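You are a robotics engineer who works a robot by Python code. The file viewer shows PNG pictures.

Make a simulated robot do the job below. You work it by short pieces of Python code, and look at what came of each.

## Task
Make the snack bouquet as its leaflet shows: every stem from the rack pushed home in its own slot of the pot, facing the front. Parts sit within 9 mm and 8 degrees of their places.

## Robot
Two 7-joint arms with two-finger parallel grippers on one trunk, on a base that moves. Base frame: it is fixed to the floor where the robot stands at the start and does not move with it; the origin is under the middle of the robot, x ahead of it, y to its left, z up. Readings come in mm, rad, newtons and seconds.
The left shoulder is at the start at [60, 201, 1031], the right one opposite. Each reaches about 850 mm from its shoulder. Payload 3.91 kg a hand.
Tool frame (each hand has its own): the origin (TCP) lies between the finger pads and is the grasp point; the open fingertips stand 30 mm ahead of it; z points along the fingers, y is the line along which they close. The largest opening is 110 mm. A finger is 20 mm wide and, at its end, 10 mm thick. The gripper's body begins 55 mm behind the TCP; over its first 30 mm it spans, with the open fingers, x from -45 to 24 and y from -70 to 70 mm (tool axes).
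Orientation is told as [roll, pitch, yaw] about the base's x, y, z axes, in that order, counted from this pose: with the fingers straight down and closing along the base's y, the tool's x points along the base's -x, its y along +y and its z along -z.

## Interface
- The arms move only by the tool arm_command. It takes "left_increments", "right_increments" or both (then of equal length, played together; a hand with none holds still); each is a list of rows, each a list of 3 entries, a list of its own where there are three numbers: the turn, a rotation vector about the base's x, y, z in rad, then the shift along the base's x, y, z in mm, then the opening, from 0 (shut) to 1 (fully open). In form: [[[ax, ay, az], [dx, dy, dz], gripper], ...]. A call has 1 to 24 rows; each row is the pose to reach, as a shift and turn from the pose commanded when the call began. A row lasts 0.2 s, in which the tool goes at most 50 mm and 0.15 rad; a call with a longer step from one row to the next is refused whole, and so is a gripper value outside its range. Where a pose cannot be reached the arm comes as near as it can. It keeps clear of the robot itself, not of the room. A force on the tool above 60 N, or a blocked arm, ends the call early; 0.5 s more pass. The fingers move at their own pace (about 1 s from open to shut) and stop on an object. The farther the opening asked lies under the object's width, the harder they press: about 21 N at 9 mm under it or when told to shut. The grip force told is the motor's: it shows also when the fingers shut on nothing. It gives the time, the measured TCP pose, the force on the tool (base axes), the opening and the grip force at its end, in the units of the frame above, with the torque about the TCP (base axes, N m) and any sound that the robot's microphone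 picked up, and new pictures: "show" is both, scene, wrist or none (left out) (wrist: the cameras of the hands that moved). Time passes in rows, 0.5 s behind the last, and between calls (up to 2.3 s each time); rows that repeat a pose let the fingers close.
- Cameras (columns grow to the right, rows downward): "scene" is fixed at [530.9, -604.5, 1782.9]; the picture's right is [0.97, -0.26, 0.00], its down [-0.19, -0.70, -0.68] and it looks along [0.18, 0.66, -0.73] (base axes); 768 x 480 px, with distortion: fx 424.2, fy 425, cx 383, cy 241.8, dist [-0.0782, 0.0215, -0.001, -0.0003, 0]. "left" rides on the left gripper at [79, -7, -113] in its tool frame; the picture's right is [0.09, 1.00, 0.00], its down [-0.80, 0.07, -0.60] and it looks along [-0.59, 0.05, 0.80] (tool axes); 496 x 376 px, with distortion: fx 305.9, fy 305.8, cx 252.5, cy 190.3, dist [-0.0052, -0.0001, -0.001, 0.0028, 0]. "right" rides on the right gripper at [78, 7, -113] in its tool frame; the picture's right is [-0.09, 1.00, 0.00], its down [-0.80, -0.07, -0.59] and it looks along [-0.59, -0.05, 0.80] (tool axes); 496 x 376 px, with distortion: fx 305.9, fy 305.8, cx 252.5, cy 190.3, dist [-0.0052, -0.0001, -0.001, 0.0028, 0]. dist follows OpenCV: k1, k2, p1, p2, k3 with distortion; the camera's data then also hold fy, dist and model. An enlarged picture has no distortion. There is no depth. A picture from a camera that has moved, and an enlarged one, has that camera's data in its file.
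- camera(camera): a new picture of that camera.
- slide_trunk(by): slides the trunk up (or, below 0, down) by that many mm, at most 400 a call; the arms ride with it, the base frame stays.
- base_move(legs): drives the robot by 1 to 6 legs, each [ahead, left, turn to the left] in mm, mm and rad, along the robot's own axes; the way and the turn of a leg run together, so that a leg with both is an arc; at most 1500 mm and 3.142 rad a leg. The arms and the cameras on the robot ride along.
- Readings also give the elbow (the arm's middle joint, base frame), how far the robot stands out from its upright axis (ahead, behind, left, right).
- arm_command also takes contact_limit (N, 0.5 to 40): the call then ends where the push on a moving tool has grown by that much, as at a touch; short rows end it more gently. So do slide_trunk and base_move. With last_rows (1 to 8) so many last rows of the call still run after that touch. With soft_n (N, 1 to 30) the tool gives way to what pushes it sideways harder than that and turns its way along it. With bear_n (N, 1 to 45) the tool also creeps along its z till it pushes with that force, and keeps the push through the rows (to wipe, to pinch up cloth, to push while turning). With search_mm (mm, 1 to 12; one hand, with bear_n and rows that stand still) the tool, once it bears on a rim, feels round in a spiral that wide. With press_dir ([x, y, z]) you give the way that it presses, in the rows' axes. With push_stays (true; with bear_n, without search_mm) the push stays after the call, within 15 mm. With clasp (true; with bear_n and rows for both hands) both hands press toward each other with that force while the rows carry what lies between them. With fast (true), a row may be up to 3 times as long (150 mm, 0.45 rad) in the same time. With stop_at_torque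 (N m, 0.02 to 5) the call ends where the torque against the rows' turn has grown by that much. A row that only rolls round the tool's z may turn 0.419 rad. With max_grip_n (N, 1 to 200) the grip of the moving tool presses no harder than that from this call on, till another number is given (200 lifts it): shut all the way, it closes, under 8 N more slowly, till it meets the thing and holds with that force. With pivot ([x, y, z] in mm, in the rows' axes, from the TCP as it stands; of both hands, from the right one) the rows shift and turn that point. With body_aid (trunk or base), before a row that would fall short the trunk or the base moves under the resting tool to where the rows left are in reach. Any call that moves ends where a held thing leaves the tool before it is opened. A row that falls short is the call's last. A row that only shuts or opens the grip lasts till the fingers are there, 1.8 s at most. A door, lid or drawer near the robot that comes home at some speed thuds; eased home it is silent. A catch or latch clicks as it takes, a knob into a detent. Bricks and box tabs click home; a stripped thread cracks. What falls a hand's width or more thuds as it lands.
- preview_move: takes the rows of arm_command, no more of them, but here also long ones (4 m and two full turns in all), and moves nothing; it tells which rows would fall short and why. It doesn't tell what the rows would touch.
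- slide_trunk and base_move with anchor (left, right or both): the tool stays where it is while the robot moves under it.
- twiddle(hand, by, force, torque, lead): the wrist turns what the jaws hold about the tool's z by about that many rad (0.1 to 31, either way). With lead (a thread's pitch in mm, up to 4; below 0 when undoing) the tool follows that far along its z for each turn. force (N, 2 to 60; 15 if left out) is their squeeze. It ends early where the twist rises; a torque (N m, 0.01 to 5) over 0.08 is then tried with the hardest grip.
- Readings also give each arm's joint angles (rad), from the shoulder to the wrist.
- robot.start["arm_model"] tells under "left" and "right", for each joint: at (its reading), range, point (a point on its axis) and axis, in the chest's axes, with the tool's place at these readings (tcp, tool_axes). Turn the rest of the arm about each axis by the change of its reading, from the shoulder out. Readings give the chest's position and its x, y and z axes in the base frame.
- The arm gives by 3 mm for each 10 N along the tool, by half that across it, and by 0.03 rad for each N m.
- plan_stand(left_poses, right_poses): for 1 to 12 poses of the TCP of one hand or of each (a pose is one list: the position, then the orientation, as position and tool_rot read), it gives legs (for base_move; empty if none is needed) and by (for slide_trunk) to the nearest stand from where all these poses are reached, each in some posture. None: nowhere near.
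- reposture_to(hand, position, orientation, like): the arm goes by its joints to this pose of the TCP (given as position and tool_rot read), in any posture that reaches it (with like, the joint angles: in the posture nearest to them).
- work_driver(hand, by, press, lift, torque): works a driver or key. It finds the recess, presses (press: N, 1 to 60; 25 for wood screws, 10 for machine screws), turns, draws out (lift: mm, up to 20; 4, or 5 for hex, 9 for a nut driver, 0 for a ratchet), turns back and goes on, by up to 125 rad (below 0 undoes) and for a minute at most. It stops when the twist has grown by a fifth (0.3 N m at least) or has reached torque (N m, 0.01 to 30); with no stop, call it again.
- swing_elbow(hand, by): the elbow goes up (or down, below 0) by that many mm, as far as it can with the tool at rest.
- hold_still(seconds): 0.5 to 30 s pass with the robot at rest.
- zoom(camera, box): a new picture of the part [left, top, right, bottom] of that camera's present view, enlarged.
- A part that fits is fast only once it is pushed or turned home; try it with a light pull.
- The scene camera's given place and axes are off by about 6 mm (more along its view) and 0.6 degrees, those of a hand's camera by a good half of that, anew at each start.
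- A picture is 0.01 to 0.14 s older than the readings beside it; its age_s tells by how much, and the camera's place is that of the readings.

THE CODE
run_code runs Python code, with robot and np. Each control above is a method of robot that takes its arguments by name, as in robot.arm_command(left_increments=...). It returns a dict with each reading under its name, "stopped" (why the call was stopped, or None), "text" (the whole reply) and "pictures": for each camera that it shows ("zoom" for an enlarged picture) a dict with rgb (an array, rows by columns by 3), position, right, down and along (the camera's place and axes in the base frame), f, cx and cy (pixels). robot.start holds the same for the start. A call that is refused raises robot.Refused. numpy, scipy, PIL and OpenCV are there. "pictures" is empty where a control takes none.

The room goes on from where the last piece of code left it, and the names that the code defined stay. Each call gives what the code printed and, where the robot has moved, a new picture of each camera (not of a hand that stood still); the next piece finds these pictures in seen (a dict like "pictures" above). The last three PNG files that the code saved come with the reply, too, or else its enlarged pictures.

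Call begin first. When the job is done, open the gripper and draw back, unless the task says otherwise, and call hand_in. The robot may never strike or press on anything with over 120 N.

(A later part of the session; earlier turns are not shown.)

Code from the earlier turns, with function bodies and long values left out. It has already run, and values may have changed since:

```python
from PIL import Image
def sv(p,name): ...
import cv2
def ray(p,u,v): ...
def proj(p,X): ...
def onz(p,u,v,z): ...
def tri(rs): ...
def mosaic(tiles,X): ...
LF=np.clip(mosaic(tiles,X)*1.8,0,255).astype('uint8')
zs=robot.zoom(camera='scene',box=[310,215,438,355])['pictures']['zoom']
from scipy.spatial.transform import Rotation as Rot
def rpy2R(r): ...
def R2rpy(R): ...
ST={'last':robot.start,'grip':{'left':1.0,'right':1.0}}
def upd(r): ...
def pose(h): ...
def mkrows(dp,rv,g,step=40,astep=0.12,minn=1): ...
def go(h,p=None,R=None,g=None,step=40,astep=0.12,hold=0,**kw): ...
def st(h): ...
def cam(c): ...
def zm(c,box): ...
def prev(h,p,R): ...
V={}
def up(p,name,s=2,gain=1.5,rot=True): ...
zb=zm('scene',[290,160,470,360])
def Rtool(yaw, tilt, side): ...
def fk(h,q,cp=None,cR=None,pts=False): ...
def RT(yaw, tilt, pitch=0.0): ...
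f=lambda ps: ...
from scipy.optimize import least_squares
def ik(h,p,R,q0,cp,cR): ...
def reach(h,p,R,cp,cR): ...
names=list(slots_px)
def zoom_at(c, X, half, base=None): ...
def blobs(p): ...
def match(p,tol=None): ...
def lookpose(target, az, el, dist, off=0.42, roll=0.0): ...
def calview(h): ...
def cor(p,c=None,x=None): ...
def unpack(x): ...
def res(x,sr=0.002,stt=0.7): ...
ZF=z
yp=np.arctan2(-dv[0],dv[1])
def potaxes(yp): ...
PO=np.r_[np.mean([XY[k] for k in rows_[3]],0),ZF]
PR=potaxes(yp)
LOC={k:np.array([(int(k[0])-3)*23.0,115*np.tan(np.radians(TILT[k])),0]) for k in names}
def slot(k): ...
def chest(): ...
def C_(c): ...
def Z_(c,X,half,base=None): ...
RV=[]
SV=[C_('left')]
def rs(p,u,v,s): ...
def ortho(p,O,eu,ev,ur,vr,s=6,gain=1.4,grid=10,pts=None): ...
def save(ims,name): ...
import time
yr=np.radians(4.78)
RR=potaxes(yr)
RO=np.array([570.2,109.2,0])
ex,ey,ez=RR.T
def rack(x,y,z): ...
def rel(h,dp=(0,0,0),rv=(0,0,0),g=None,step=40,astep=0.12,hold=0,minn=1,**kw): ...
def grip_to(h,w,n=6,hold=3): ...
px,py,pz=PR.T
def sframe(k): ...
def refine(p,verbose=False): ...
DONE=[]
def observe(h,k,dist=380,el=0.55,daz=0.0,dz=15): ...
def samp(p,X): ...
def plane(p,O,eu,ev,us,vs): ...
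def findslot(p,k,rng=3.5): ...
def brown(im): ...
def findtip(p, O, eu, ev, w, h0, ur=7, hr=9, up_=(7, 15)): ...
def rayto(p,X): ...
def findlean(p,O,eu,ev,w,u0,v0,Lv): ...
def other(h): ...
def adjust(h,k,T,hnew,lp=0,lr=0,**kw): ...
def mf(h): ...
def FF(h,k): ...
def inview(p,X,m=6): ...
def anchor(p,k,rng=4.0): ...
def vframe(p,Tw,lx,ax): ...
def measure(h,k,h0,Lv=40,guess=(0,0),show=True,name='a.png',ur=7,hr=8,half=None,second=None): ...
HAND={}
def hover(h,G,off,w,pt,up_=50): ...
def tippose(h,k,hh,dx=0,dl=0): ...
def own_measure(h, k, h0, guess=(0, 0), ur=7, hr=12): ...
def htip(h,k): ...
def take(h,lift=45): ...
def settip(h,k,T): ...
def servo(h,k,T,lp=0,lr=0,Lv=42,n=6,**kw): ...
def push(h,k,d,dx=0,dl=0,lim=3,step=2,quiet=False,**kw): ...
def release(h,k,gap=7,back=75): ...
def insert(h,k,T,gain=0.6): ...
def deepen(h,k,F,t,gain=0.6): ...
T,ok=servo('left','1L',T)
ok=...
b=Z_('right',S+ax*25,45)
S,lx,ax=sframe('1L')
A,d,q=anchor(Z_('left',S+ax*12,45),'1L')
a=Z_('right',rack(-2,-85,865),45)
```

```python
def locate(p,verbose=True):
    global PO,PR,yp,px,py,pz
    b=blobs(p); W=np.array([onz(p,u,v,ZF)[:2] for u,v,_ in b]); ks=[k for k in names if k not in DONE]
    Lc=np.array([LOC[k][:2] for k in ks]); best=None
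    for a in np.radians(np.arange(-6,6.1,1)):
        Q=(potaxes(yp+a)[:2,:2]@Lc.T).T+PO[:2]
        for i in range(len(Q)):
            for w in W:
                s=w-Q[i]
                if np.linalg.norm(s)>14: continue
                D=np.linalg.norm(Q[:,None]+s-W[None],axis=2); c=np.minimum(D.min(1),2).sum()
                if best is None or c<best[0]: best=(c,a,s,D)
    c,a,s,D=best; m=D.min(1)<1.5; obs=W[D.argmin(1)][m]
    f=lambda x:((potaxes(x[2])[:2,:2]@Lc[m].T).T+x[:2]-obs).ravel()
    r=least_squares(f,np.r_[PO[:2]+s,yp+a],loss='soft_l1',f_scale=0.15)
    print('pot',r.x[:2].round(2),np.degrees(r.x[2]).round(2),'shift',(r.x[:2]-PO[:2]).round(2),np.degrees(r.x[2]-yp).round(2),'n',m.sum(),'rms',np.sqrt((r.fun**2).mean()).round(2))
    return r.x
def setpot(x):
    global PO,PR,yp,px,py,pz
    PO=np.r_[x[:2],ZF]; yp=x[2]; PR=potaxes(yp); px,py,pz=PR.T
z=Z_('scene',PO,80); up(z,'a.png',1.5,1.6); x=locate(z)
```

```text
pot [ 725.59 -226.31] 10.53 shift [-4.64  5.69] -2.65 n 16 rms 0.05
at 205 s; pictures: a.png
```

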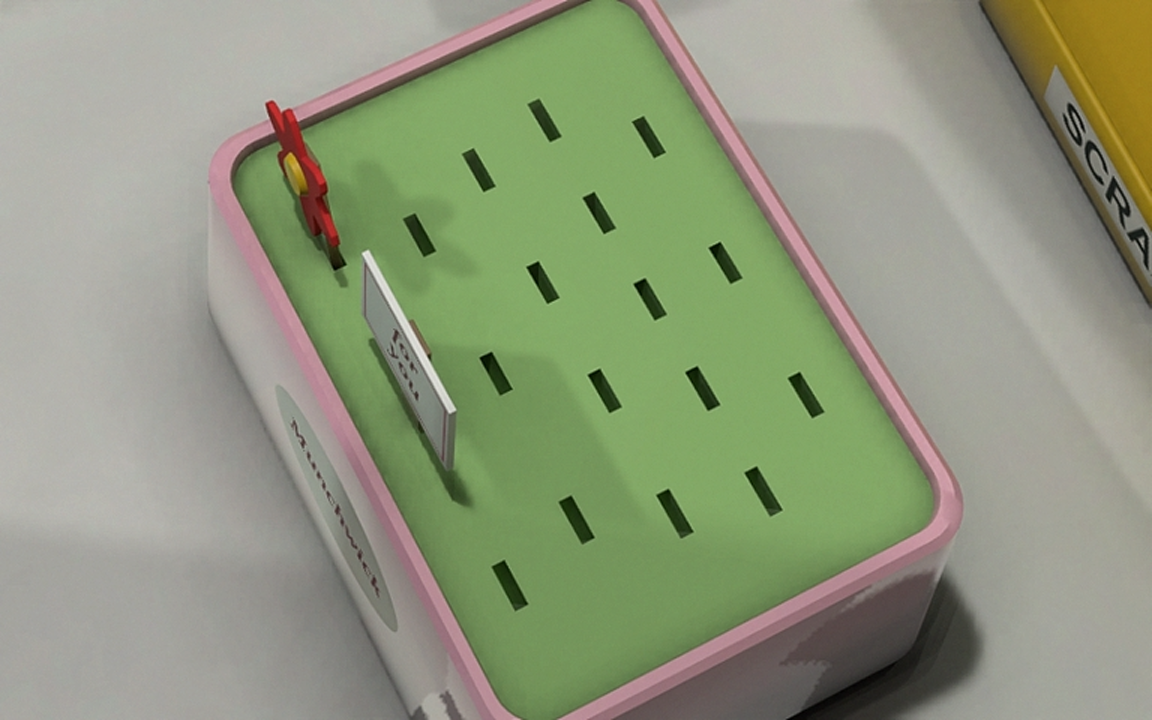

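```python
setpot(x)
zb['cam']='scene'; zs['cam']='scene'
a=ortho(SV[0],np.r_[RO[:2],818.5],ex,ey,(-30,260),(-170,170),s=2.6,grid=20)
b=ortho(cor(zs),np.r_[RO[:2],818.5],ex,ey,(-30,260),(-170,170),s=2.6,grid=20,gain=2)
save([a,b],'a.png')
for k_ in ('L1','L2','L3'): V[k_]['cam']='left'
save([ortho(RV[0],RO+48*ex,-ey,ez,(-130,130),(860,950),s=3),ortho(cor(V['L3']),RO+103*ex,-ey,ez,(-160,160),(900,1010),s=3)],'b.png')
save([ortho(cor(V['L2']),RO+157*ex,-ey,ez,(-170,170),(960,1120),s=2.5),ortho(cor(V['L2']),RO+215*ex,-ey,ez,(-170,170),(960,1120),s=2.5)],'c.png')
```

```text
at 205 s; pictures: a.png, b.png, c.png
```

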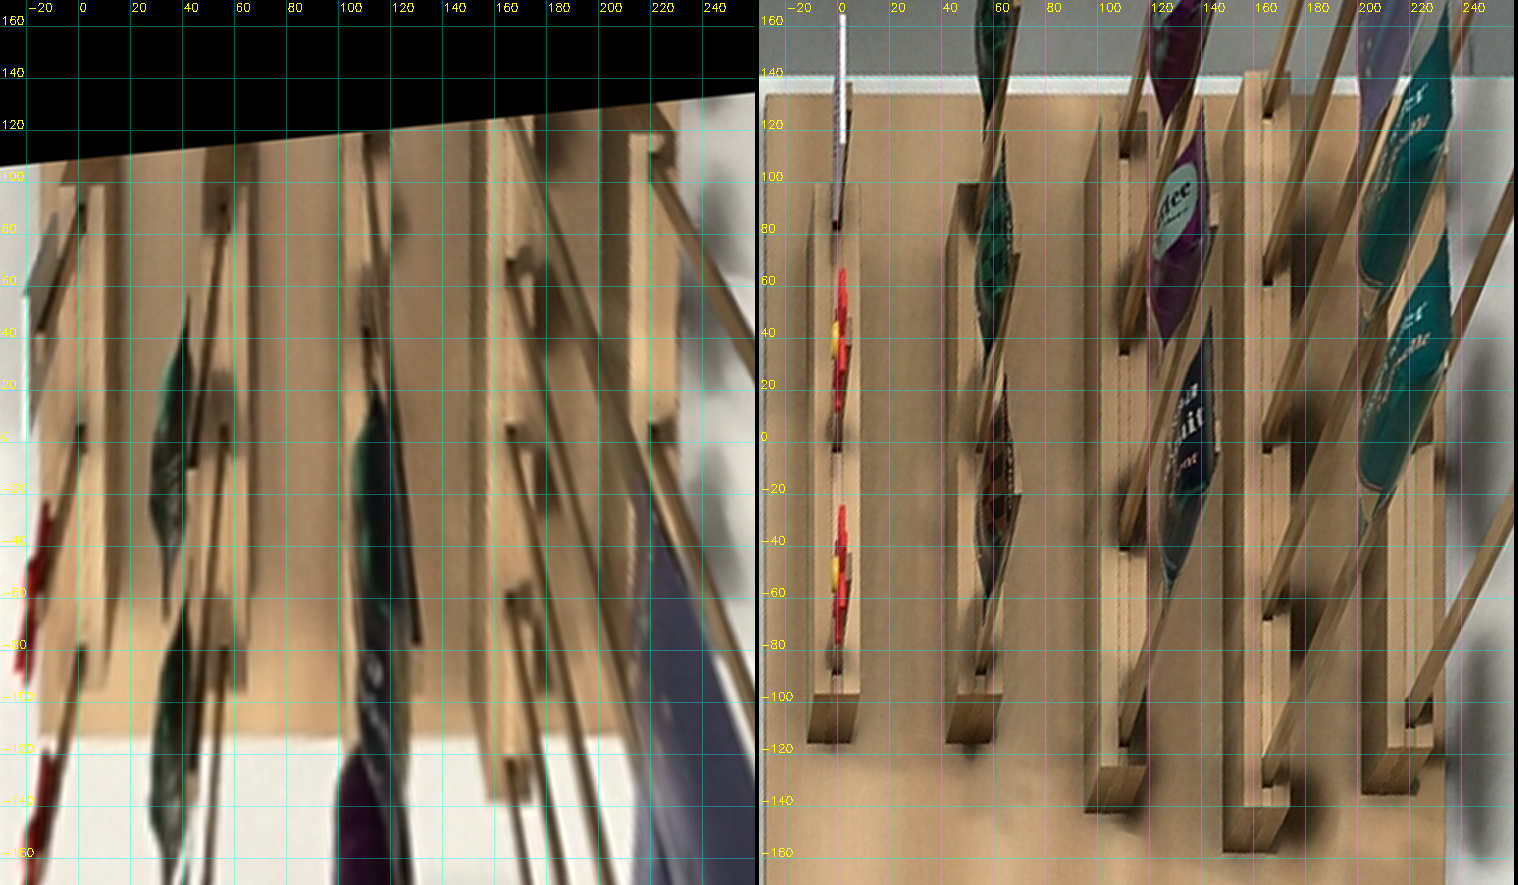

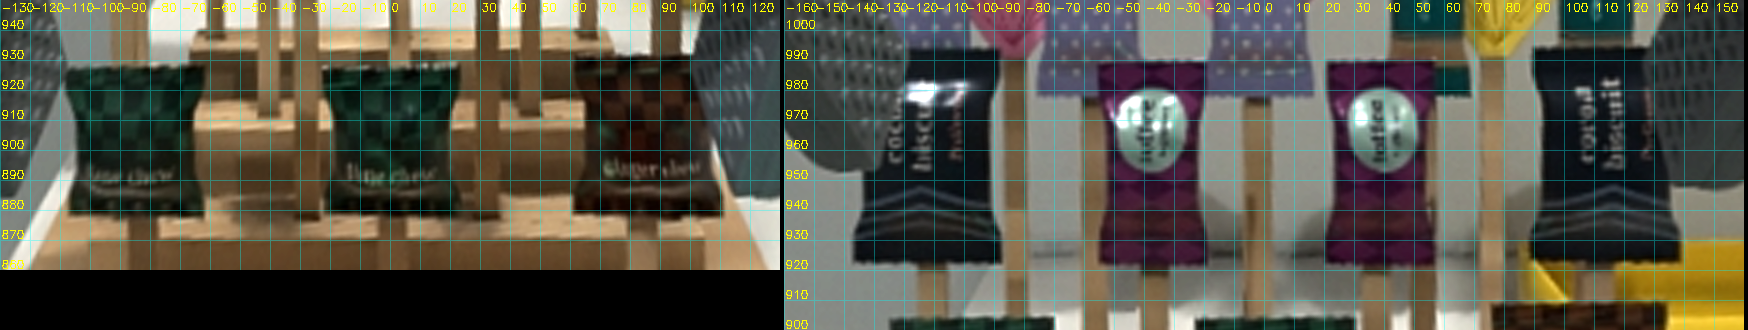

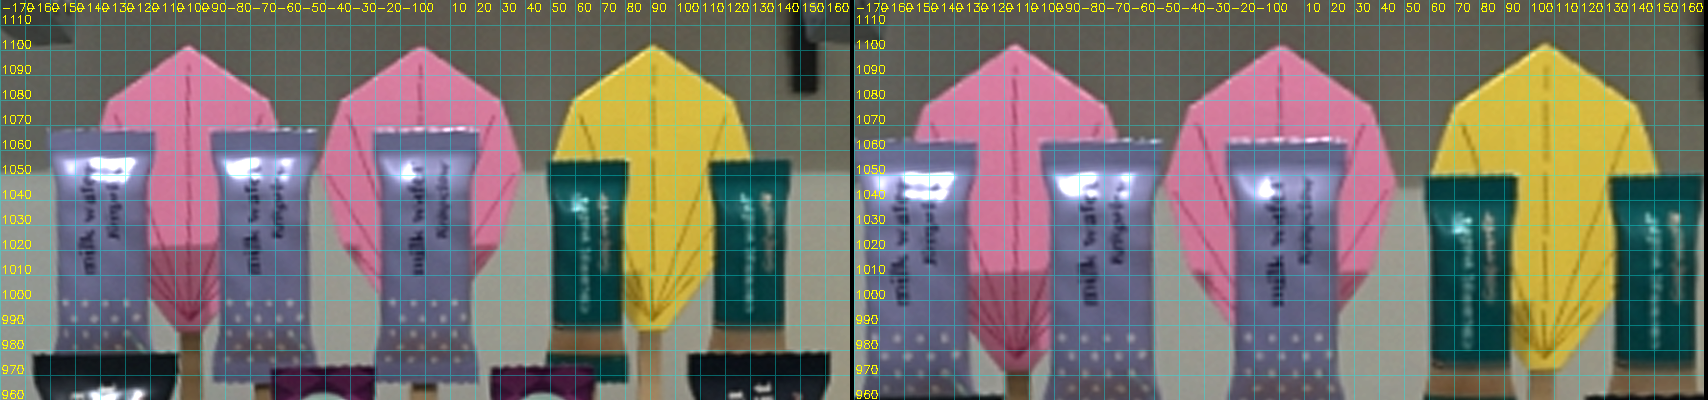

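```python
# stem: row, y, z0, z1, width, thickness
ITEMS={'fl2':(1,-85.5,844,887,37,3),'lime1':(2,85.5,877,928,47,11),'lime2':(2,0,877,928,47,11),'ginger':(2,-85.5,877,932,50,11),
'cocoa1':(3,113,922,994,50,12),'toffee1':(3,37.7,922,989,36,14),'toffee2':(3,-37.7,922,989,36,14),'cocoa2':(3,-113,922,994,50,12),
'milk1':(4,129,967,1068,42,13),'milk2':(4,64.5,967,1068,42,13),'milk3':(4,0,967,1068,42,13),'teal1':(4,-64.5,967,1056,33,13),'teal2':(4,-129,967,1056,33,13),
'pink1':(5,106,970,1102,92,2),'pink2':(5,0,970,1102,92,2),'yellow':(5,-106,970,1102,92,2)}
INRACK=set(ITEMS)
PLACED={'1C':(12,48,46,2),'1L':(7,50,37,5)}   # z0,z1 along axis, width, thickness
def box(c,R,hs,n): return (np.array(c,float),np.array(R,float),np.array(hs,float),n)
def obstacles(skip=()):
    O=[box(rack(105,0,800),RR,[135,160,19],'rack'),box([830,-60,740],RR,[290,345,42],'table'),box(PO+[0,0,-38],PR,[67,86,42],'pot'),
       box([1000,215,1195],RR,[128,445,14],'shelf'),box([1010,215,1400],RR,[128,440,200],'leaflet'),box([1160,0,1000],RR,[50,1500,1000],'wall'),box([1000,-200,800],RR,[70,190,20],'tray')]
    for n in INRACK:
        if n in skip: continue
        r_,y,z0,z1,w,t=ITEMS[n]; x=55*(r_-1); ln=-(z1-800)*0.012
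        O+=[box(rack(x-t/2+ln,y,(z0+z1)/2),RR,[t/2+1,w/2,(z1-z0)/2],n),box(rack(x+1,y,(z0+818)/2),RR,[2,5,(z0-818)/2],n+' stick')]
    for k,(z0,z1,w,t) in PLACED.items():
        if k in skip: continue
        S,lx,ax=sframe(k); B=np.array([px,lx,ax]).T
        O+=[box(S+ax*(z0+z1)/2-px*(1.5+t/2),B,[t/2,w/2,(z1-z0)/2],k),box(S+ax*(z0+z1)*0.28,B,[1.5,5,(z0+z1)*0.28],k+' stick')]
    return O
def gridpts(x,y,z,s):
    g=[np.linspace(a,b,max(2,int(np.ceil((b-a)/s))+1)) for a,b in (x,y,z)]; return np.stack(np.meshgrid(*g),-1).reshape(-1,3)
def handpts(w):
    P=[]; 
    for sg in(1,-1):
        for y,z in (((w/2,w/2+10),(12,30)),((w/2,w/2+16),(-55,12))):
            q=gridpts((-10,10),y,z,5); q[:,1]*=sg; P.append(np.c_[q,np.zeros(len(q))])
    for q in (gridpts((-24,24),(-max(58,w/2+16),max(58,w/2+16)),(-72,-55),9),gridpts((-45,28),(-50,50),(-130,-68),12)): P.append(np.c_[q,np.zeros(len(q))])
    P.append(np.array([[0,0,-150,50],[0,0,-180,52],[0,0,-205,62],[86,0,-122,28],[60,0,-138,14]]))
    return np.vstack(P)
def armpts(h,p,R,w,q0=None):
    P=handpts(w); W=np.c_[P[:,:3]@R.T+p,P[:,3]]
    q,e=ik(h,p,R,np.array(q0 if q0 is not None else ST['last'][h+'_joint angles']),*chest()); J=fk(h,q,*chest(),pts=True)
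    A=[np.r_[J[3]+(J[5]-J[3])*t,58] for t in np.linspace(0,1,8)]+[np.r_[J[1]+(J[3]-J[1])*t,68] for t in np.linspace(0.3,1,6)]
    return np.vstack([W,A]),q,e
def stempts(h,p,R):
    H=HAND.get(h)
    if not H or not H.get('item'): return np.zeros((0,4))
    r_,y,z0,z1,w,t=ITEMS[H['item']]; B=H['R'].T@RR
    q=np.vstack([gridpts((-1.5,1.5),(-5,5),(0,z0-789),6),gridpts((-1.5-t,-1.5),(-w/2,w/2),(z0-789,z1-789),7)])
    return np.c_[(q@B.T+H['tip'])@R.T+p,np.zeros(len(q))]
def mind(W,O):
    out=[]
    for c,R,hs,n in O:
        d=np.abs((W[:,:3]-c)@R)-hs; dd=np.linalg.norm(np.maximum(d,0),axis=1)+np.minimum(d.max(1),0)-W[:,3]; out.append((round(float(dd.min()),1),n))
    return sorted(out)
from scipy.spatial import cKDTree
from scipy.spatial.distance import cdist
def check(h,wps,w=None,skip=(),quiet=False):
    p0,Rc=pose(h); w=w or max(ST['grip'][h]*110,ST['last'][h+'_width']); O=obstacles(skip); o=other(h); po,Ro=pose(o)
    Wo=np.vstack([armpts(o,po,Ro,ST['last'][o+'_width'])[0],stempts(o,po,Ro)]); Wo=np.vstack([Wo[Wo[:,3]==0][::7],Wo[Wo[:,3]>0]]); q=None; res_=[]
    for p,R in wps:
        p=np.array(p,float); rv=Rot.from_matrix(R@Rc.T).as_rotvec(); n=int(max(1,np.linalg.norm(p-p0)/14,np.linalg.norm(rv)/0.07)); best=(999,''); rm=0
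        for i in range(1,n+1):
            pi=p0+(p-p0)*i/n; Ri=Rot.from_rotvec(rv*i/n).as_matrix()@Rc
            W,q,e=armpts(h,pi,Ri,w,q); W=np.vstack([W,stempts(h,pi,Ri)]); best=min(best,mind(W,O)[0]); rm=max(rm,reach(h,pi,Ri,*chest()))
            Ws=np.vstack([W[W[:,3]==0][::7],W[W[:,3]>0]]); best=min(best,(round(float((cdist(Ws[:,:3],Wo[:,:3])-Ws[:,3:]-Wo[:,3]).min()),1),'other arm'))
        res_.append((best[0],best[1],round(rm),round(float(q[5]),2))); p0,Rc=p,R
    if not quiet: print(h,'path',res_)
    return res_
class Halt(Exception): pass
def run(h,wps,margin=8,g=None,skip=(),step=35,lim=None,rmax=636):
    res_=check(h,wps,w=None if g is None else max(g*110,ST['last'][h+'_width']),skip=skip)
    if min(r[0] for r in res_)<margin or max(r[2] for r in res_)>rmax: raise Halt('path refused')
    for i,(p,R) in enumerate(wps):
        r=go(h,p,R,g=g,step=step,hold=2 if i==len(wps)-1 else 0,**({'contact_limit':lim} if lim else {}))
        if r['stopped']: raise Halt('stopped')
        if np.linalg.norm(pose(h)[0]-p)>7: st(h); raise Halt('fell short')
def release(h,k,gap=7,back=75):
    S,lx,ax=sframe(k); F=FF(h,k)
    push(h,k,-max(F[2]-2,0)*0.4,dx=np.clip(F[0]*0.6,-1.5,1.5),dl=np.clip(F[1]*0.6,-1.5,1.5),lim=30,quiet=True)
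    grip_to(h,HAND[h]['wg']+gap+1,n=4,hold=3); F=FF(h,k); print('open',ST['last'][h+'_width'],F.round(1))
    it=HAND[h].pop('item',None)
    if k not in DONE: DONE.append(k)
    if it:
        r_,y,z0,z1,w,t=ITEMS[it]; dp=-htip(h,k)[2]; PLACED[k]=(z0-789-dp,z1-789-dp,w,t)
    if np.linalg.norm(F)>1.8: raise Halt('touching after opening')
    r=rel(h,ax*back,step=10,contact_limit=3.5,hold=1)
    if r['stopped']: raise Halt('retreat stopped')
def take(h,item,lift=45):
    H=HAND[h]; r=go(h,H['Pg'],H['R'],step=10,contact_limit=3.5,hold=2)
    if r['stopped']: st(h); raise Halt('descent stopped')
    e=H['Pg']-pose(h)[0]
    if np.linalg.norm(e)>1.3: rel(h,e*0.7,hold=2)
    r=grip_to(h,H['w']-16); print('w',r[h+'_width'],r[h+'_finger_force'],'meanF',r[h+'_mean force'],'err',(pose(h)[0]-H['Pg']).round(1))
    r_,y=ITEMS[item][:2]; p,R=pose(h); t=H['R'].T@(rack(55*(r_-1)+1.6,y,H.get('zt',786))-p); t[1]=0; H['tip']=t; H['wg']=r[h+'_width']; H['item']=item; INRACK.discard(item)
    if r[h+'_finger_force']<15: raise Halt('weak grip')
    r=rel(h,[0,0,lift],step=8,contact_limit=5,hold=1); print('lifted w',r[h+'_width'],r[h+'_force'])
    if r['stopped']: raise Halt('lift stopped')
HAND['right']['Pg']+=[0,0,1.0]
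take('right','fl2')
t0=time.time()
R1=tippose('right','1R',25)[1]
run('right',[(pose('right')[0]+[-5,0,70],RT(yr,0,0.1)),([590,-200,1030],RT(yp,-0.2,0.1)),tippose('right','1R',70),tippose('right','1R',24)],margin=5); st('right'); print(time.time()-t0)
T,lr=own_measure('right','1R',htip('right','1R')[2])
po,Ro=observe('left','1R',daz=-0.2,dist=390,el=0.72); print(po)
check('left',[([560,100,1200],rpy2R([0,-0.3,-0.6])),(po+[-30,0,90],Ro),(po,Ro)],w=110)
```

```text
w 35.3 20.2 meanF [0.12, 0.03, 0.01] err [ 1.1 -0.6 -0.6]
lifted w 35.4 [-0.4, -0.4, -0.3]
right path [(26.6, 'rack', 419, 1.05), (44.1, 'ginger', 411, 1.04), (28.7, '1C', 482, 1.26), (16.1, 'pot', 474, 1.13)]
right p [692.4, -330.9, 971.1] rot [0.402, -0.094, 0.142] F [0.0, 0.4, 0.2] T [0.01, 0.03, -0.01] w 35.4 20.1 q [0.209, 0.398, -0.192, 1.587, 0.171, 1.126, -0.536] elb [419.5, -371.4, 1314.8]
14.190353393554688
1R own: tip [-0.19  1.57 26.63] lean l 0.0 (1.23, 1.09) 0.97 [-0.1 -0.3] 3/3*
[ 693.1907 -114.2606 1058.6338]
left path [(146.8, 'milk2', 453, 1.42), (82.6, 'teal2', 552, 1.38), (51.0, 'yellow', 548, 1.19)]
at 224 s; pictures: scene, right, 339_zoom.png
```

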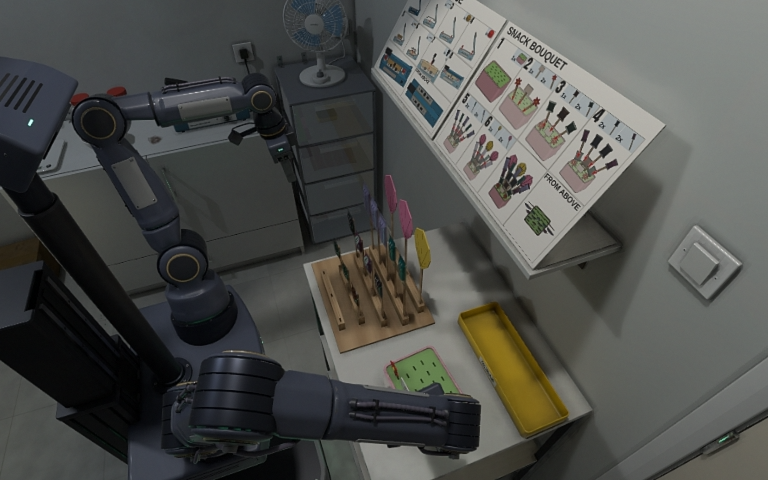

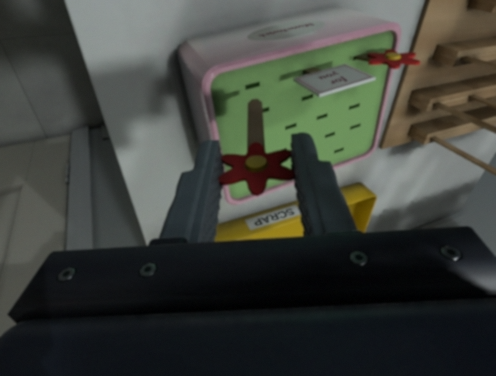

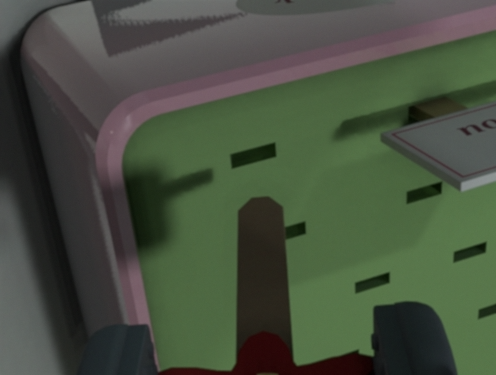

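```python
run('left',[([560,100,1200],rpy2R([0,-0.3,-0.6])),(po+[-30,0,90],Ro),(po,Ro)],g=1.0,margin=25); st('left')
def deepen(h,k,F,t,gain=0.6,stop_at=None,fast_to=38):
    db=lambda f:np.clip(np.sign(f)*max(abs(f)-0.25,0)*gain*1.4,-1.5,1.5)
    ns=0
    for i in range(24):
        d=np.clip(t[2]+fast_to,3,9)
        if stop_at is not None:
            if t[2]<-stop_at+1.5: return True
            d=min(d,t[2]+stop_at)
        r,F,t=push(h,k,d,dx=db(F[0]),dl=db(F[1]),lim=6 if d>3 else 10,step=2 if d>3 else 1.5)
        ns+=bool(r['stopped'])
        if F[2]>5.5 or ns>1 or np.abs(F[:2]).max()>3.5: break
    ok=F[2]>5.5 and t[2]<-39.5
    print('seated' if ok else 'NOT seated',t.round(1),F.round(1)); return ok
def insert(h,k,T,**kw):
    r,F,t=push(h,k,T[2]+5,dx=-T[0]*0.5,dl=-T[1]*0.5,lim=4,step=1.5)
    if (r['stopped'] and t[2]>-3) or F[2]>2:
        print('blocked at the mouth'); push(h,k,-9,lim=20); return False
    return deepen(h,k,F,t,**kw)
adjust('right','1R',T,11,np.radians(-1.3))
T,lp,lr=measure('right','1R',11,Lv=42,ur=4,hr=5)
T,ok=servo('right','1R',T,lp,0)
if ok: ok=insert('right','1R',T,stop_at=45)
S,lx,ax=sframe('1R'); A,d,q=anchor(Z_('right',S+ax*12,45),'1R'); print(d,q)
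save([ortho(A,S-4.5*px,-lx,ax,(-40,40),(-20,60),s=6,grid=5,gain=1.8)],'b.png')
```

```text
left path [(146.8, 'milk2', 453, 1.42), (82.6, 'teal2', 552, 1.38), (51.0, 'yellow', 548, 1.19)]
left p [693.9, -117.5, 1061.0] rot [0.004, -0.431, -1.593] F [-0.2, -0.7, 0.2] T [0.0, 0.0, 0.02] w 109.8 0.0 q [-0.291, 0.806, 0.525, 1.216, -0.302, 1.192, -0.897] elb [469.6, 187.1, 1276.2]
1R tip x,l,h [ 0.11 -1.18 11.08] h2 12.3 lean x,l [-0.1  0.4] q side,own [((0.85, 1.15), 0.83), ((1.08, 0.85), 0.96)] anch own [0.9 0.2] 3/3* side [-0.7  1.7] 3/3*
1R tip x,l,h [ 0.79 -0.07  7.27] h2 8.4 lean x,l [-0.3  0.2] q side,own [((1.27, 1.12), 0.86), ((0.99, 0.75), 0.96)] anch own [ 0.4 -1. ] 3/3* side [-0.6  1.8] 3/3*
1R tip x,l,h [0.08 0.52 5.62] h2 6.2 lean x,l [-0.3  0.3] q side,own [((1.27, 1.21), 0.88), ((0.89, 0.9), 0.95)] anch own [-0.3 -0.8] 3/3* side [-0.6  1.8] 3/3*
  tip [-2.6 -0.4 -6.4] F [-0.2 -0.1 -0. ] T [-0.01  0.03 -0.01] w 35.4  
  tip [  0.   -0.4 -13.9] F [ 0.3 -0.4 -0.2] T [ 0.01 -0.03  0.  ] w 35.4  
  tip [ -1.5  -1.1 -23.6] F [ 0.3 -0.1  0.1] T [0.03 0.01 0.02] w 35.4  
  tip [ -0.5   0.1 -32.4] F [-0.1 -0.3 -0.1] T [-0.06 -0.   -0.01] w 35.4  
  tip [ -0.7  -0.5 -37.7] F [-1.6 -0.5  0.1] T [-0.02  0.07  0.  ] w 35.4  
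  tip [ -0.4  -1.  -40.3] F [ 0.   0.2 -0.1] T [ 0.   -0.04  0.02] w 35.4  
  tip [ -1.4  -0.4 -44.6] F [1.  0.1 0.1] T [-0.01 -0.11 -0.03] w 35.4  
[ 1.9032 -0.0817] 2/2
at 244 s; pictures: scene, right, left, a.png, b.png
```

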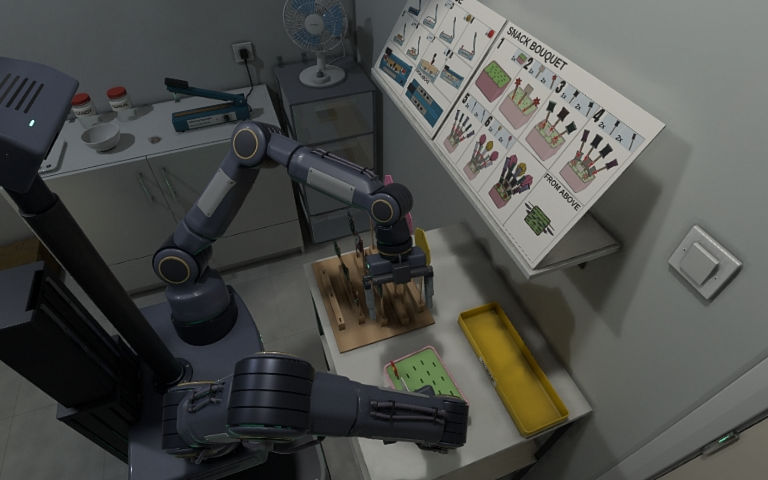

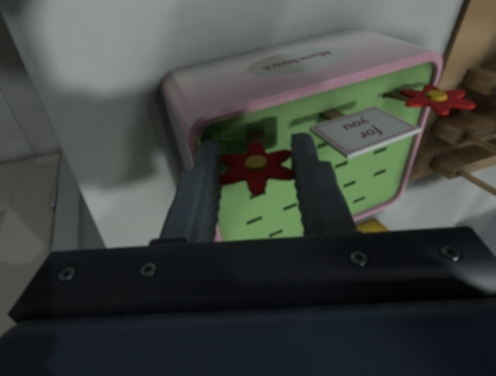

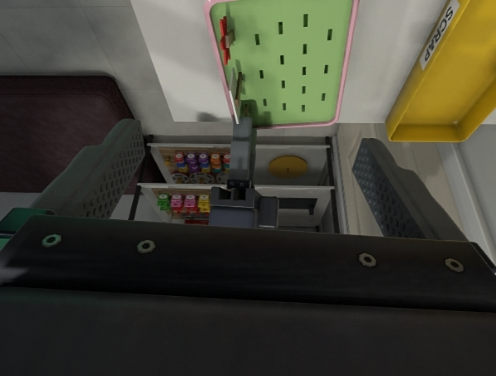

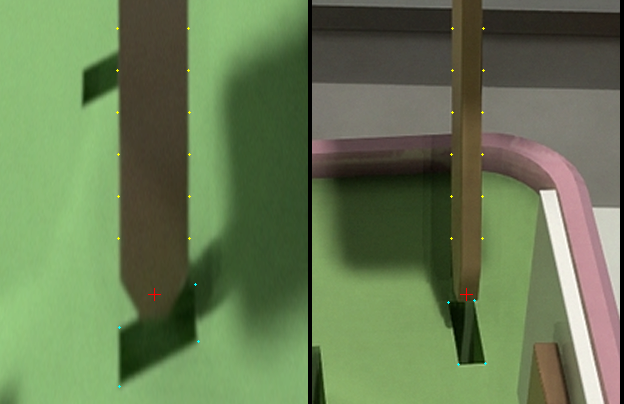

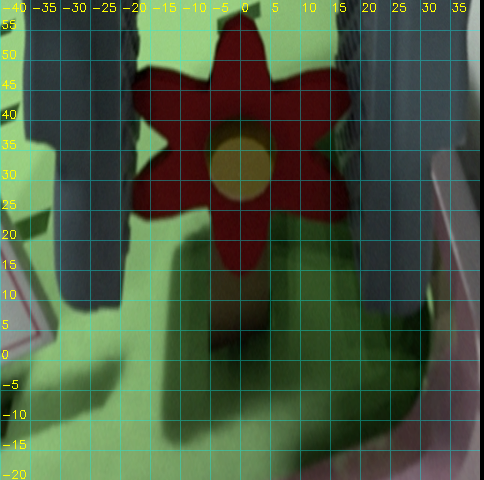

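```python
push('right','1R',0.5,dx=0.6,lim=10)
grip_to('right',41.5,n=3,hold=4); print(FF('right','1R'))
A,d,q=anchor(Z_('right',S+ax*12,45),'1R'); im1=ortho(A,S-4.5*px,-lx,ax,(-40,40),(-20,60),s=6,grid=5,gain=1.8)
r=grip_to('right',20); print(r['right_width'],r['right_finger_force'])
for i in range(4):
    r,F,t=push('right','1R',2,lim=10,step=1)
    if F[2]>5.5: break
A,d,q=anchor(Z_('right',S+ax*12,45),'1R'); im2=ortho(A,S-4.5*px,-lx,ax,(-40,40),(-20,60),s=6,grid=5,gain=1.8)
save([im1,im2],'a.png')
```

```text
tip [ -0.1  -1.2 -44.1] F [ 0.3 -0.   0.2] T [-0.02  0.01 -0.01] w 35.4  
[ 0.0372  0.0794 -0.1858]
35.3 20.6
  tip [  0.2  -1.4 -43.6] F [1.4 0.1 4.5] T [ 0.   -0.05 -0.03] w 35.3  
  tip [  0.1  -1.5 -43.7] F [0.1 0.1 8.2] T [-0.05 -0.03  0.  ] w 35.3
at 253 s; pictures: scene, a.png
```

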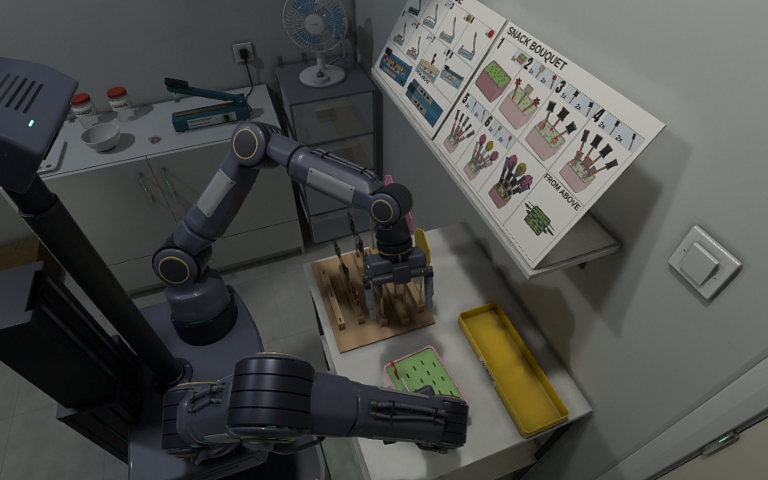

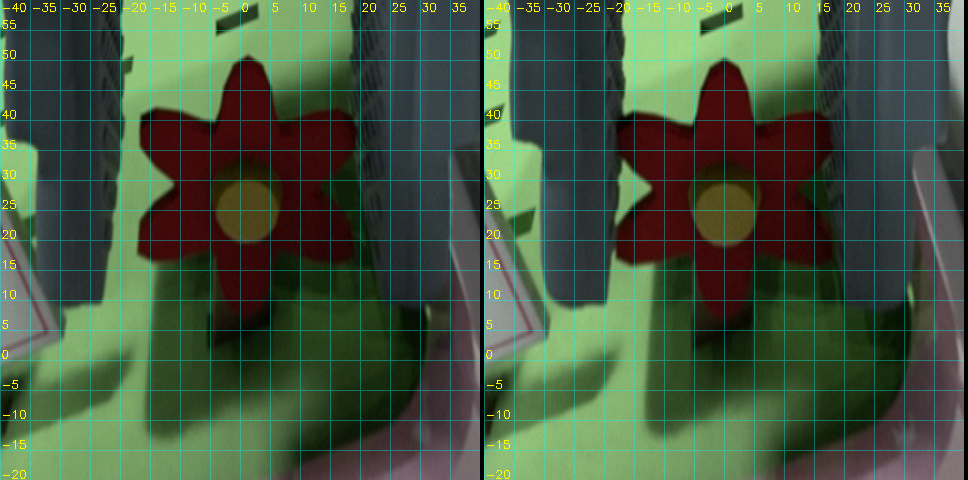

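```python
release('right','1R',gap=5); PLACED['1R']=(7,50,37,5)
PARK={'left':([520,330,1170],RT(yr,0,0.15)),'right':([560,-440,1150],RT(yp,0,0.15))}
def park(h,via=None):
    p,R=pose(h); w=[]
    if via is not None: w+=via
    run(h,w+[PARK[h]],margin=15)
p,R=pose('left'); park('left',[(p+[-30,0,90],R),([560,100,1200],rpy2R([0,-0.3,-0.6]))])
def grippoint(item,dy=0,dx=0,zg=None):
    r_,y,z0,z1,w,t=ITEMS[item]; zg=zg or (z0+z1)/2
    return rack(55*(r_-1)-t/2-(zg-800)*0.018+dx,y+dy,zg)
def hover(h,item,via,pt=10,off=12,dy=0,dx=0,zg=None,clear=14,margin=6):
    r_,y,z0,z1,w,t=ITEMS[item]; G=grippoint(item,dy,dx,zg); pt=np.radians(pt)
    R=RT(yr,0,pt); Pg=G-off*R[:,2]; HAND[h]=dict(G=G,Pg=Pg,R=R,w=w,pt=pt,off=off)
    up_=z1+12+30-Pg[2]; run(h,via+[(Pg+[-25,0,up_+25],R),(Pg+[0,0,up_],R)],g=(w+clear)/110,margin=margin)
    print('descent',check(h,[(Pg,R)],skip=[item],quiet=True))
    a=Z_(h,G,55); yy=y+dy
    return ortho(a,np.r_[G[:2],0]-ey*yy,-ey,ez,(-yy-50,-yy+50),(z0-15,z1+15),s=5,gain=1.8)
p,R=pose('right')
im=hover('right','ginger',[(p+[-20,0,50],R),([600,-120,1060],RT(yr,0,0.17))]); save([im],'a.png'); st('right')
```

```text
open 41.1 [ 0.2 -0.2 -0.1]
left path [(61.8, 'yellow', 555, 1.4), (85.2, 'teal2', 545, 1.42), (149.0, 'milk2', 458, 1.5)]
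right path [(59.2, '1R', 466, 1.28), (83.7, '1R', 456, 1.14), (39.9, 'ginger', 431, 1.03), (12.8, 'ginger', 439, 0.97)]
descent [(14.0, 'lime2', 433, 0.81)]
right p [622.6, 24.9, 972.3] rot [0.002, -0.169, 0.08] F [-0.9, -0.4, 0.2] T [-0.01, 0.05, -0.02] w 63.9 0.0 q [-0.66, 0.658, 0.038, 1.676, -0.496, 0.96, 0.991] elb [439.1, -207.1, 1325.3]
at 274 s; pictures: scene, right, left, a.png
```

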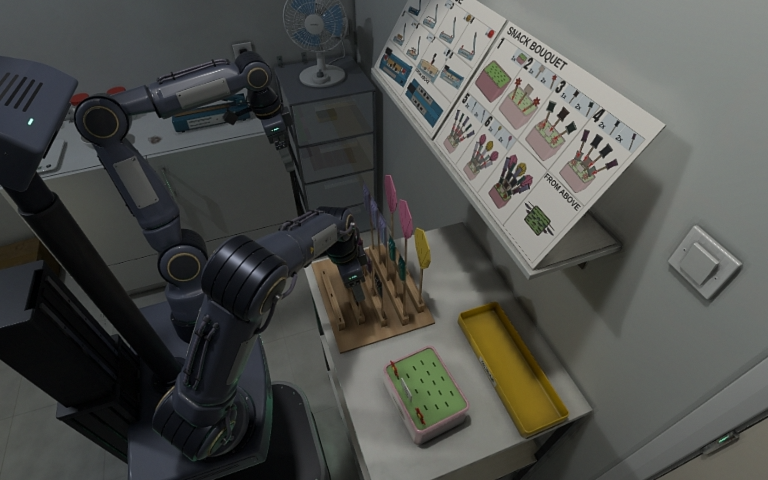

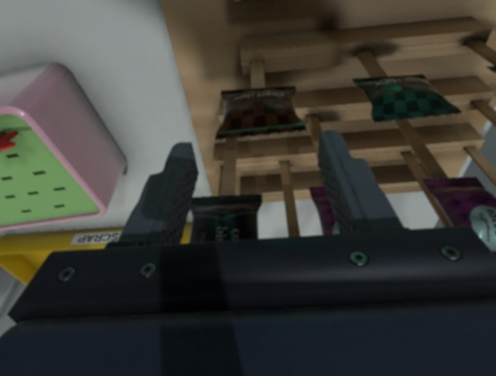

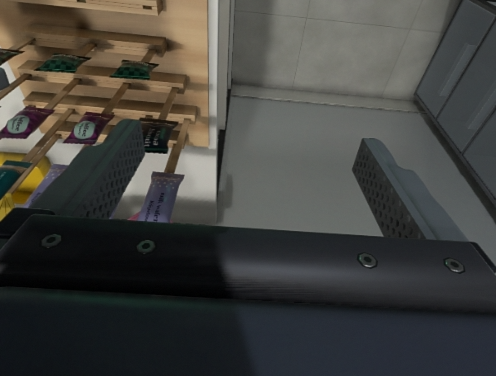

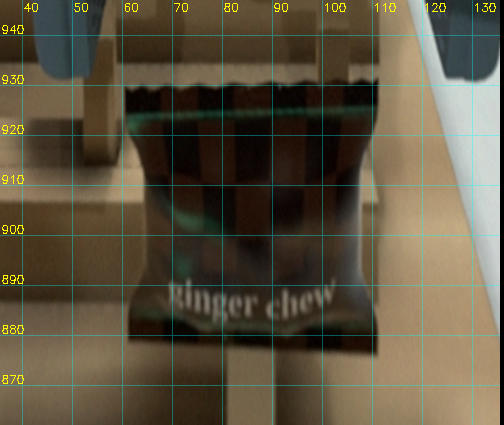

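```python
def grip_to(h,w,n=6,hold=3,**kw):
    g0=ST['grip'][h]; g1=max(w,0)/110
    rows=[[[0,0,0],[0,0,0],float(g0+(g1-g0)*(i+1)/n)] for i in range(n)]; rows+=[rows[-1]]*hold
    ST['grip'][h]=g1
    r=upd(robot.arm_command(**{h+'_increments':rows},**kw))
    if r['stopped']: print('STOPPED',r['stopped'])
    return r
def take(h,item,lift=45,force=14,dy=0):
    H=HAND[h]; H['Pg']=H['Pg']+dy*ey
    r=go(h,H['Pg'],H['R'],step=10,contact_limit=3.5,hold=2)
    if r['stopped']: st(h); raise Halt('descent stopped')
    e=H['Pg']-pose(h)[0]
    if np.linalg.norm(e)>1.3: rel(h,e*0.7,hold=2)
    r=grip_to(h,H['w']-20,n=7,hold=4,max_grip_n=force); print('w',r[h+'_width'],r[h+'_finger_force'],'meanF',r[h+'_mean force'],'err',(pose(h)[0]-H['Pg']).round(1))
    r_,y=ITEMS[item][:2]; p,R=pose(h); t=H['R'].T@(rack(55*(r_-1)+1.6,y,H.get('zt',786))-p); t[1]=0; H['tip']=t; H['wg']=r[h+'_width']; H['item']=item; INRACK.discard(item)
    if r[h+'_finger_force']<force*0.65 or r[h+'_width']<H['w']-14: raise Halt('odd grip')
    r=rel(h,[0,0,lift],step=8,contact_limit=5,hold=1); print('lifted w',r[h+'_width'],r[h+'_force'])
    if r['stopped']: raise Halt('lift stopped')
def inhand(h,s=4):
    H=HAND[h]; p,R=pose(h); Tw=p+R@H['tip']; B=R@H['R'].T@RR; L=ITEMS[H['item']][3]-786
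    a=C_(h); return ortho(a,Tw-1.5*B[:,0],-B[:,1],B[:,2],(-45,45),(-25,L+15),s=s,gain=1.8)
take('right','ginger')
save([inhand('right')],'a.png'); z=Z_('scene',pose('right')[0]+[0,0,-40],60); up(z,'b.png',1,1.8)
```

```text
w 49.4 12.3 meanF [0.31, -0.02, 0.99] err [-0.8 -0.9 -0.8]
lifted w 49.4 [0.2, 0.2, -0.8]
at 283 s; pictures: scene, right, a.png, b.png
```

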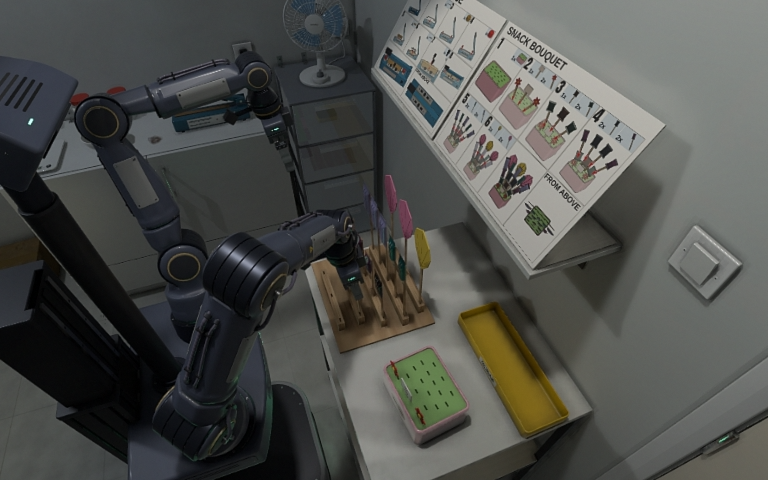

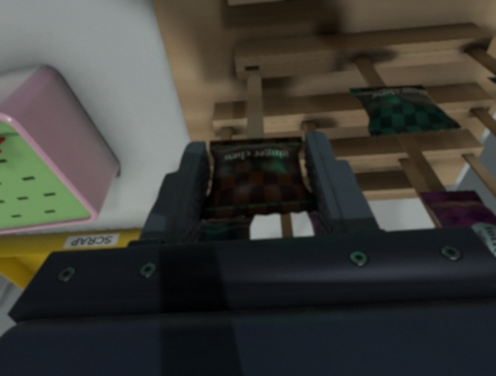

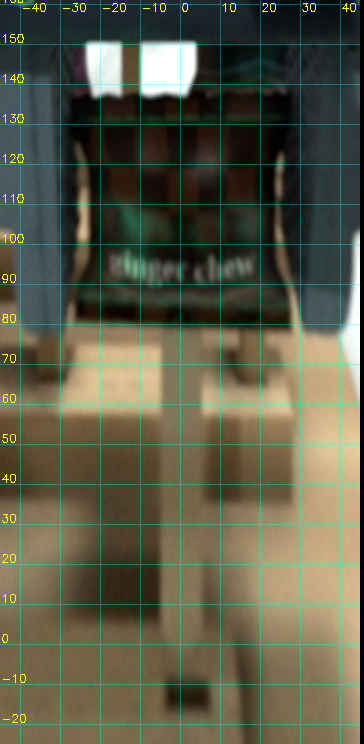

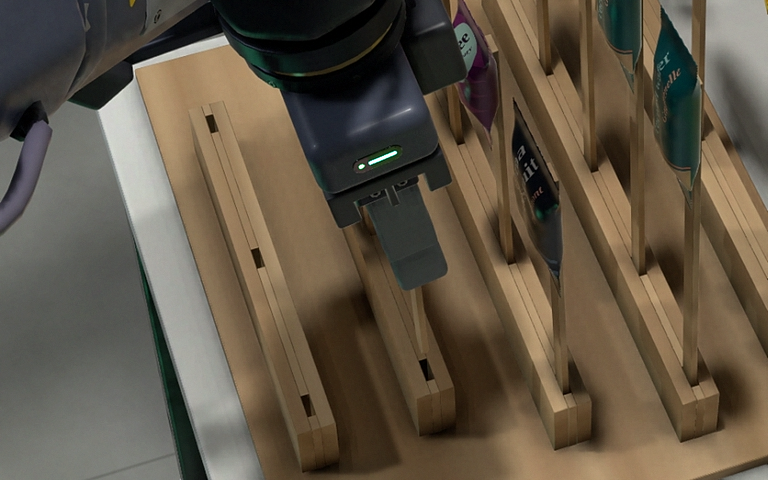

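```python
def obs_in(o,k,**kw):
    po,Ro=observe(o,k,**kw); p,R=pose(o)
    if np.linalg.norm(p-po)<120: run(o,[(po,Ro)],g=1.0,margin=20); return
    if o=='left': run(o,[([560,120,1220],rpy2R([0,-0.3,-0.6])),(po+[-30,0,80],Ro),(po,Ro)],g=1.0,margin=20)
    else: run(o,[([640,-450,1120],rpy2R([0,-0.35,1.1])),(po,Ro)],g=1.0,margin=20)
def obs_out(o):
    p,R=pose(o)
    if o=='left': park(o,[(p+[-30,0,80],R),([560,120,1220],rpy2R([0,-0.3,-0.6]))])
    else: park(o,[([640,-450,1120],rpy2R([0,-0.35,1.1]))])
def align(h,k,Lv=70,lp0=-1.2):
    t=htip(h,k); T,lr=own_measure(h,k,t[2],guess=t[:2]*0)
    if max(abs(T[:2]))>7: raise Halt('far')
    adjust(h,k,T,12,np.radians(lp0))
    T,lp,lr=measure(h,k,12,Lv=Lv,ur=4,hr=6)
    return T,lp,lr
p,R=pose('right')
run('right',[(p+[-8,0,70],R),([670,-150,1085],RT(yp,0,0.17)),tippose('right','2C',85),tippose('right','2C',24)],margin=5)
obs_in('left','2C',daz=-0.05,dist=390,el=0.72)
T,lp,lr=align('right','2C')
T,ok=servo('right','2C',T,lp,lr,Lv=70)
if ok: ok=insert('right','2C',T)
```

```text
right path [(28.5, 'rack', 455, 1.12), (30.7, 'cocoa2', 452, 1.21), (43.3, '1L', 450, 1.16), (20.0, '1C stick', 442, 0.98)]
left path [(161.5, 'milk2', 470, 1.49), (61.8, 'teal2', 512, 1.27), (15.9, 'teal2', 508, 1.09)]
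Traceback (most recent call last):
  File "code49", line 18, in <module>
    obs_in('left','2C',daz=-0.05,dist=390,el=0.72)
    ~~~~~~^^^^^^^^^^^^^^^^^^^^^^^^^^^^^^^^^^^^^^^^
  File "code49", line 4, in obs_in
    if o=='left': run(o,[([560,120,1220],rpy2R([0,-0.3,-0.6])),(po+[-30,0,80],Ro),(po,Ro)],g=1.0,margin=20)
                  ~~~^^^^^^^^^^^^^^^^^^^^^^^^^^^^^^^^^^^^^^^^^^^^^^^^^^^^^^^^^^^^^^^^^^^^^^^^^^^^^^^^^^^^^^
  File "code44", line 64, in run
    if min(r[0] for r in res_)<margin or max(r[2] for r in res_)>rmax: raise Halt('path refused')
                                                                       ^^^^^^^^^^^^^^^^^^^^^^^^^^
Halt: path refused
at 289 s; pictures: scene, right
```

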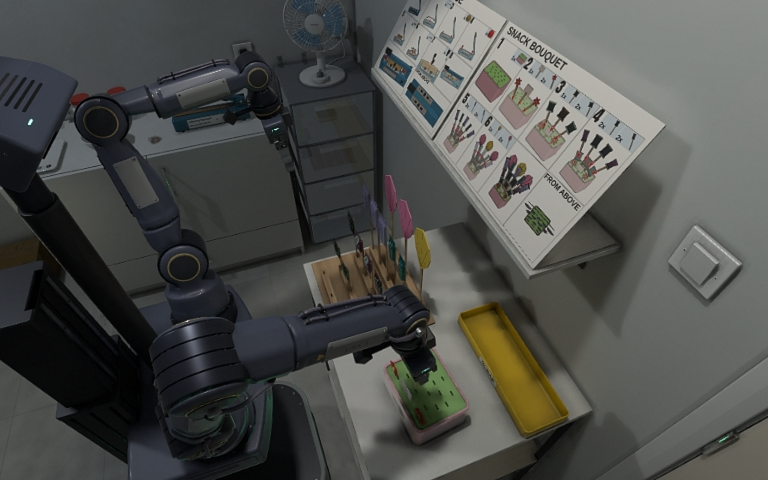

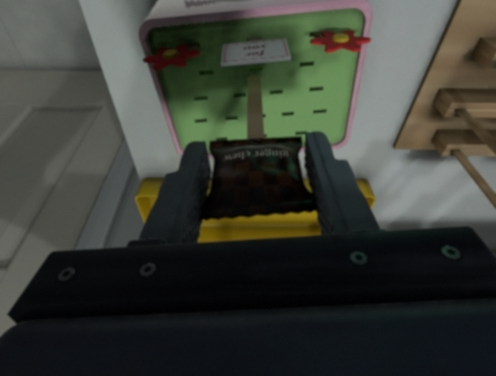

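```python
obs_in('left','2C',daz=-0.05,dist=415,el=0.78)
T,lp,lr=align('right','2C')
T,ok=servo('right','2C',T,lp,lr,Lv=70)
if ok: ok=insert('right','2C',T)
```

```text
left path [(161.5, 'milk2', 470, 1.49), (84.2, 'teal2', 533, 1.41), (20.6, 'teal2', 529, 1.22)]
2C own: tip [-4.13 -2.05 22.98] lean l 0.0 (0.64, 0.29) 0.73 [0.3 0. ] 8/8
2C tip x,l,h [ 1.14  0.36 14.06] h2 14.8 lean x,l [-0.3 -0.1] q side,own [((1.36, 0.72), 0.95), ((0.7, 0.35), 0.75)] anch own [ 0.5 -0.1] 12/12* side [-0.8  0.5] 7/7*
2C tip x,l,h [2.37 0.42 7.45] h2 8.1 lean x,l [-0.3  0.1] q side,own [((1.31, 0.56), 0.95), ((0.7, 0.43), 0.73)] anch own [-0.7 -0.5] 10/10 side [-0.8  0.4] 7/7*
2C tip x,l,h [1.72 0.72 6.49] h2 7.1 lean x,l [-0.3  0.2] q side,own [((1.27, 0.56), 0.96), ((0.56, 0.4), 0.75)] anch own [ 1.3 -0.9] 11/11 side [-0.9  0.5] 7/7*
2C tip x,l,h [0.53 0.14 4.75] h2 5.5 lean x,l [-0.3  0.1] q side,own [((1.24, 0.52), 0.95), ((0.5, 0.47), 0.76)] anch own [ 0.3 -0.4] 10/10 side [-0.9  0.5] 6/6
2C tip x,l,h [ 1.66 -0.34  4.25] h2 4.7 lean x,l [-0.3 -0.1] q side,own [((1.28, 0.48), 0.95), ((0.54, 0.5), 0.76)] anch own [ 0.6 -1. ] 10/11 side [-0.8  0.5] 7/7*
2C tip x,l,h [-0.17  0.5   4.35] h2 5.1 lean x,l [-0.3  0. ] q side,own [((1.26, 0.73), 0.95), ((0.48, 0.46), 0.76)] anch own [-0.8  0.8] 9/9 side [-0.9  0.5] 6/6
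  tip [-1.5 -1.7 -5.7] F [1.1 0.4 0.2] T [ 0.02 -0.21 -0.04] w 49.4  
  tip [ -1.3  -0.  -15. ] F [ 0.1  0.2 -0.2] T [ 0.01 -0.    0.03] w 49.4  
  tip [ -1.5  -0.4 -24.2] F [ 0.1 -0.3 -0.2] T [-0.   -0.01 -0.04] w 49.4  
  tip [ -0.5   0.  -33.2] F [ 0.2  0.1 -0. ] T [ 0.01 -0.01  0.02] w 49.4  
  tip [ -1.7  -0.2 -37.5] F [ 0.3 -0.1 -0. ] T [ 0.01 -0.03 -0.02] w 49.4  
  tip [ -1.3   0.1 -40. ] F [ 0.   0.3 -0.1] T [-0.02  0.   -0.01] w 49.4  
  tip [  0.2  -0.6 -43. ] F [-0.4  0.4  0.4] T [ 0.02  0.07 -0.03] w 49.4  
  tip [  0.4  -0.5 -43.1] F [-0.5 -0.3  6.6] T [-0.03  0.04  0.01] w 49.4  
seated [  0.4  -0.5 -43.1] [-0.5 -0.3  6.6]
at 314 s; pictures: scene, right, left, a.png
```

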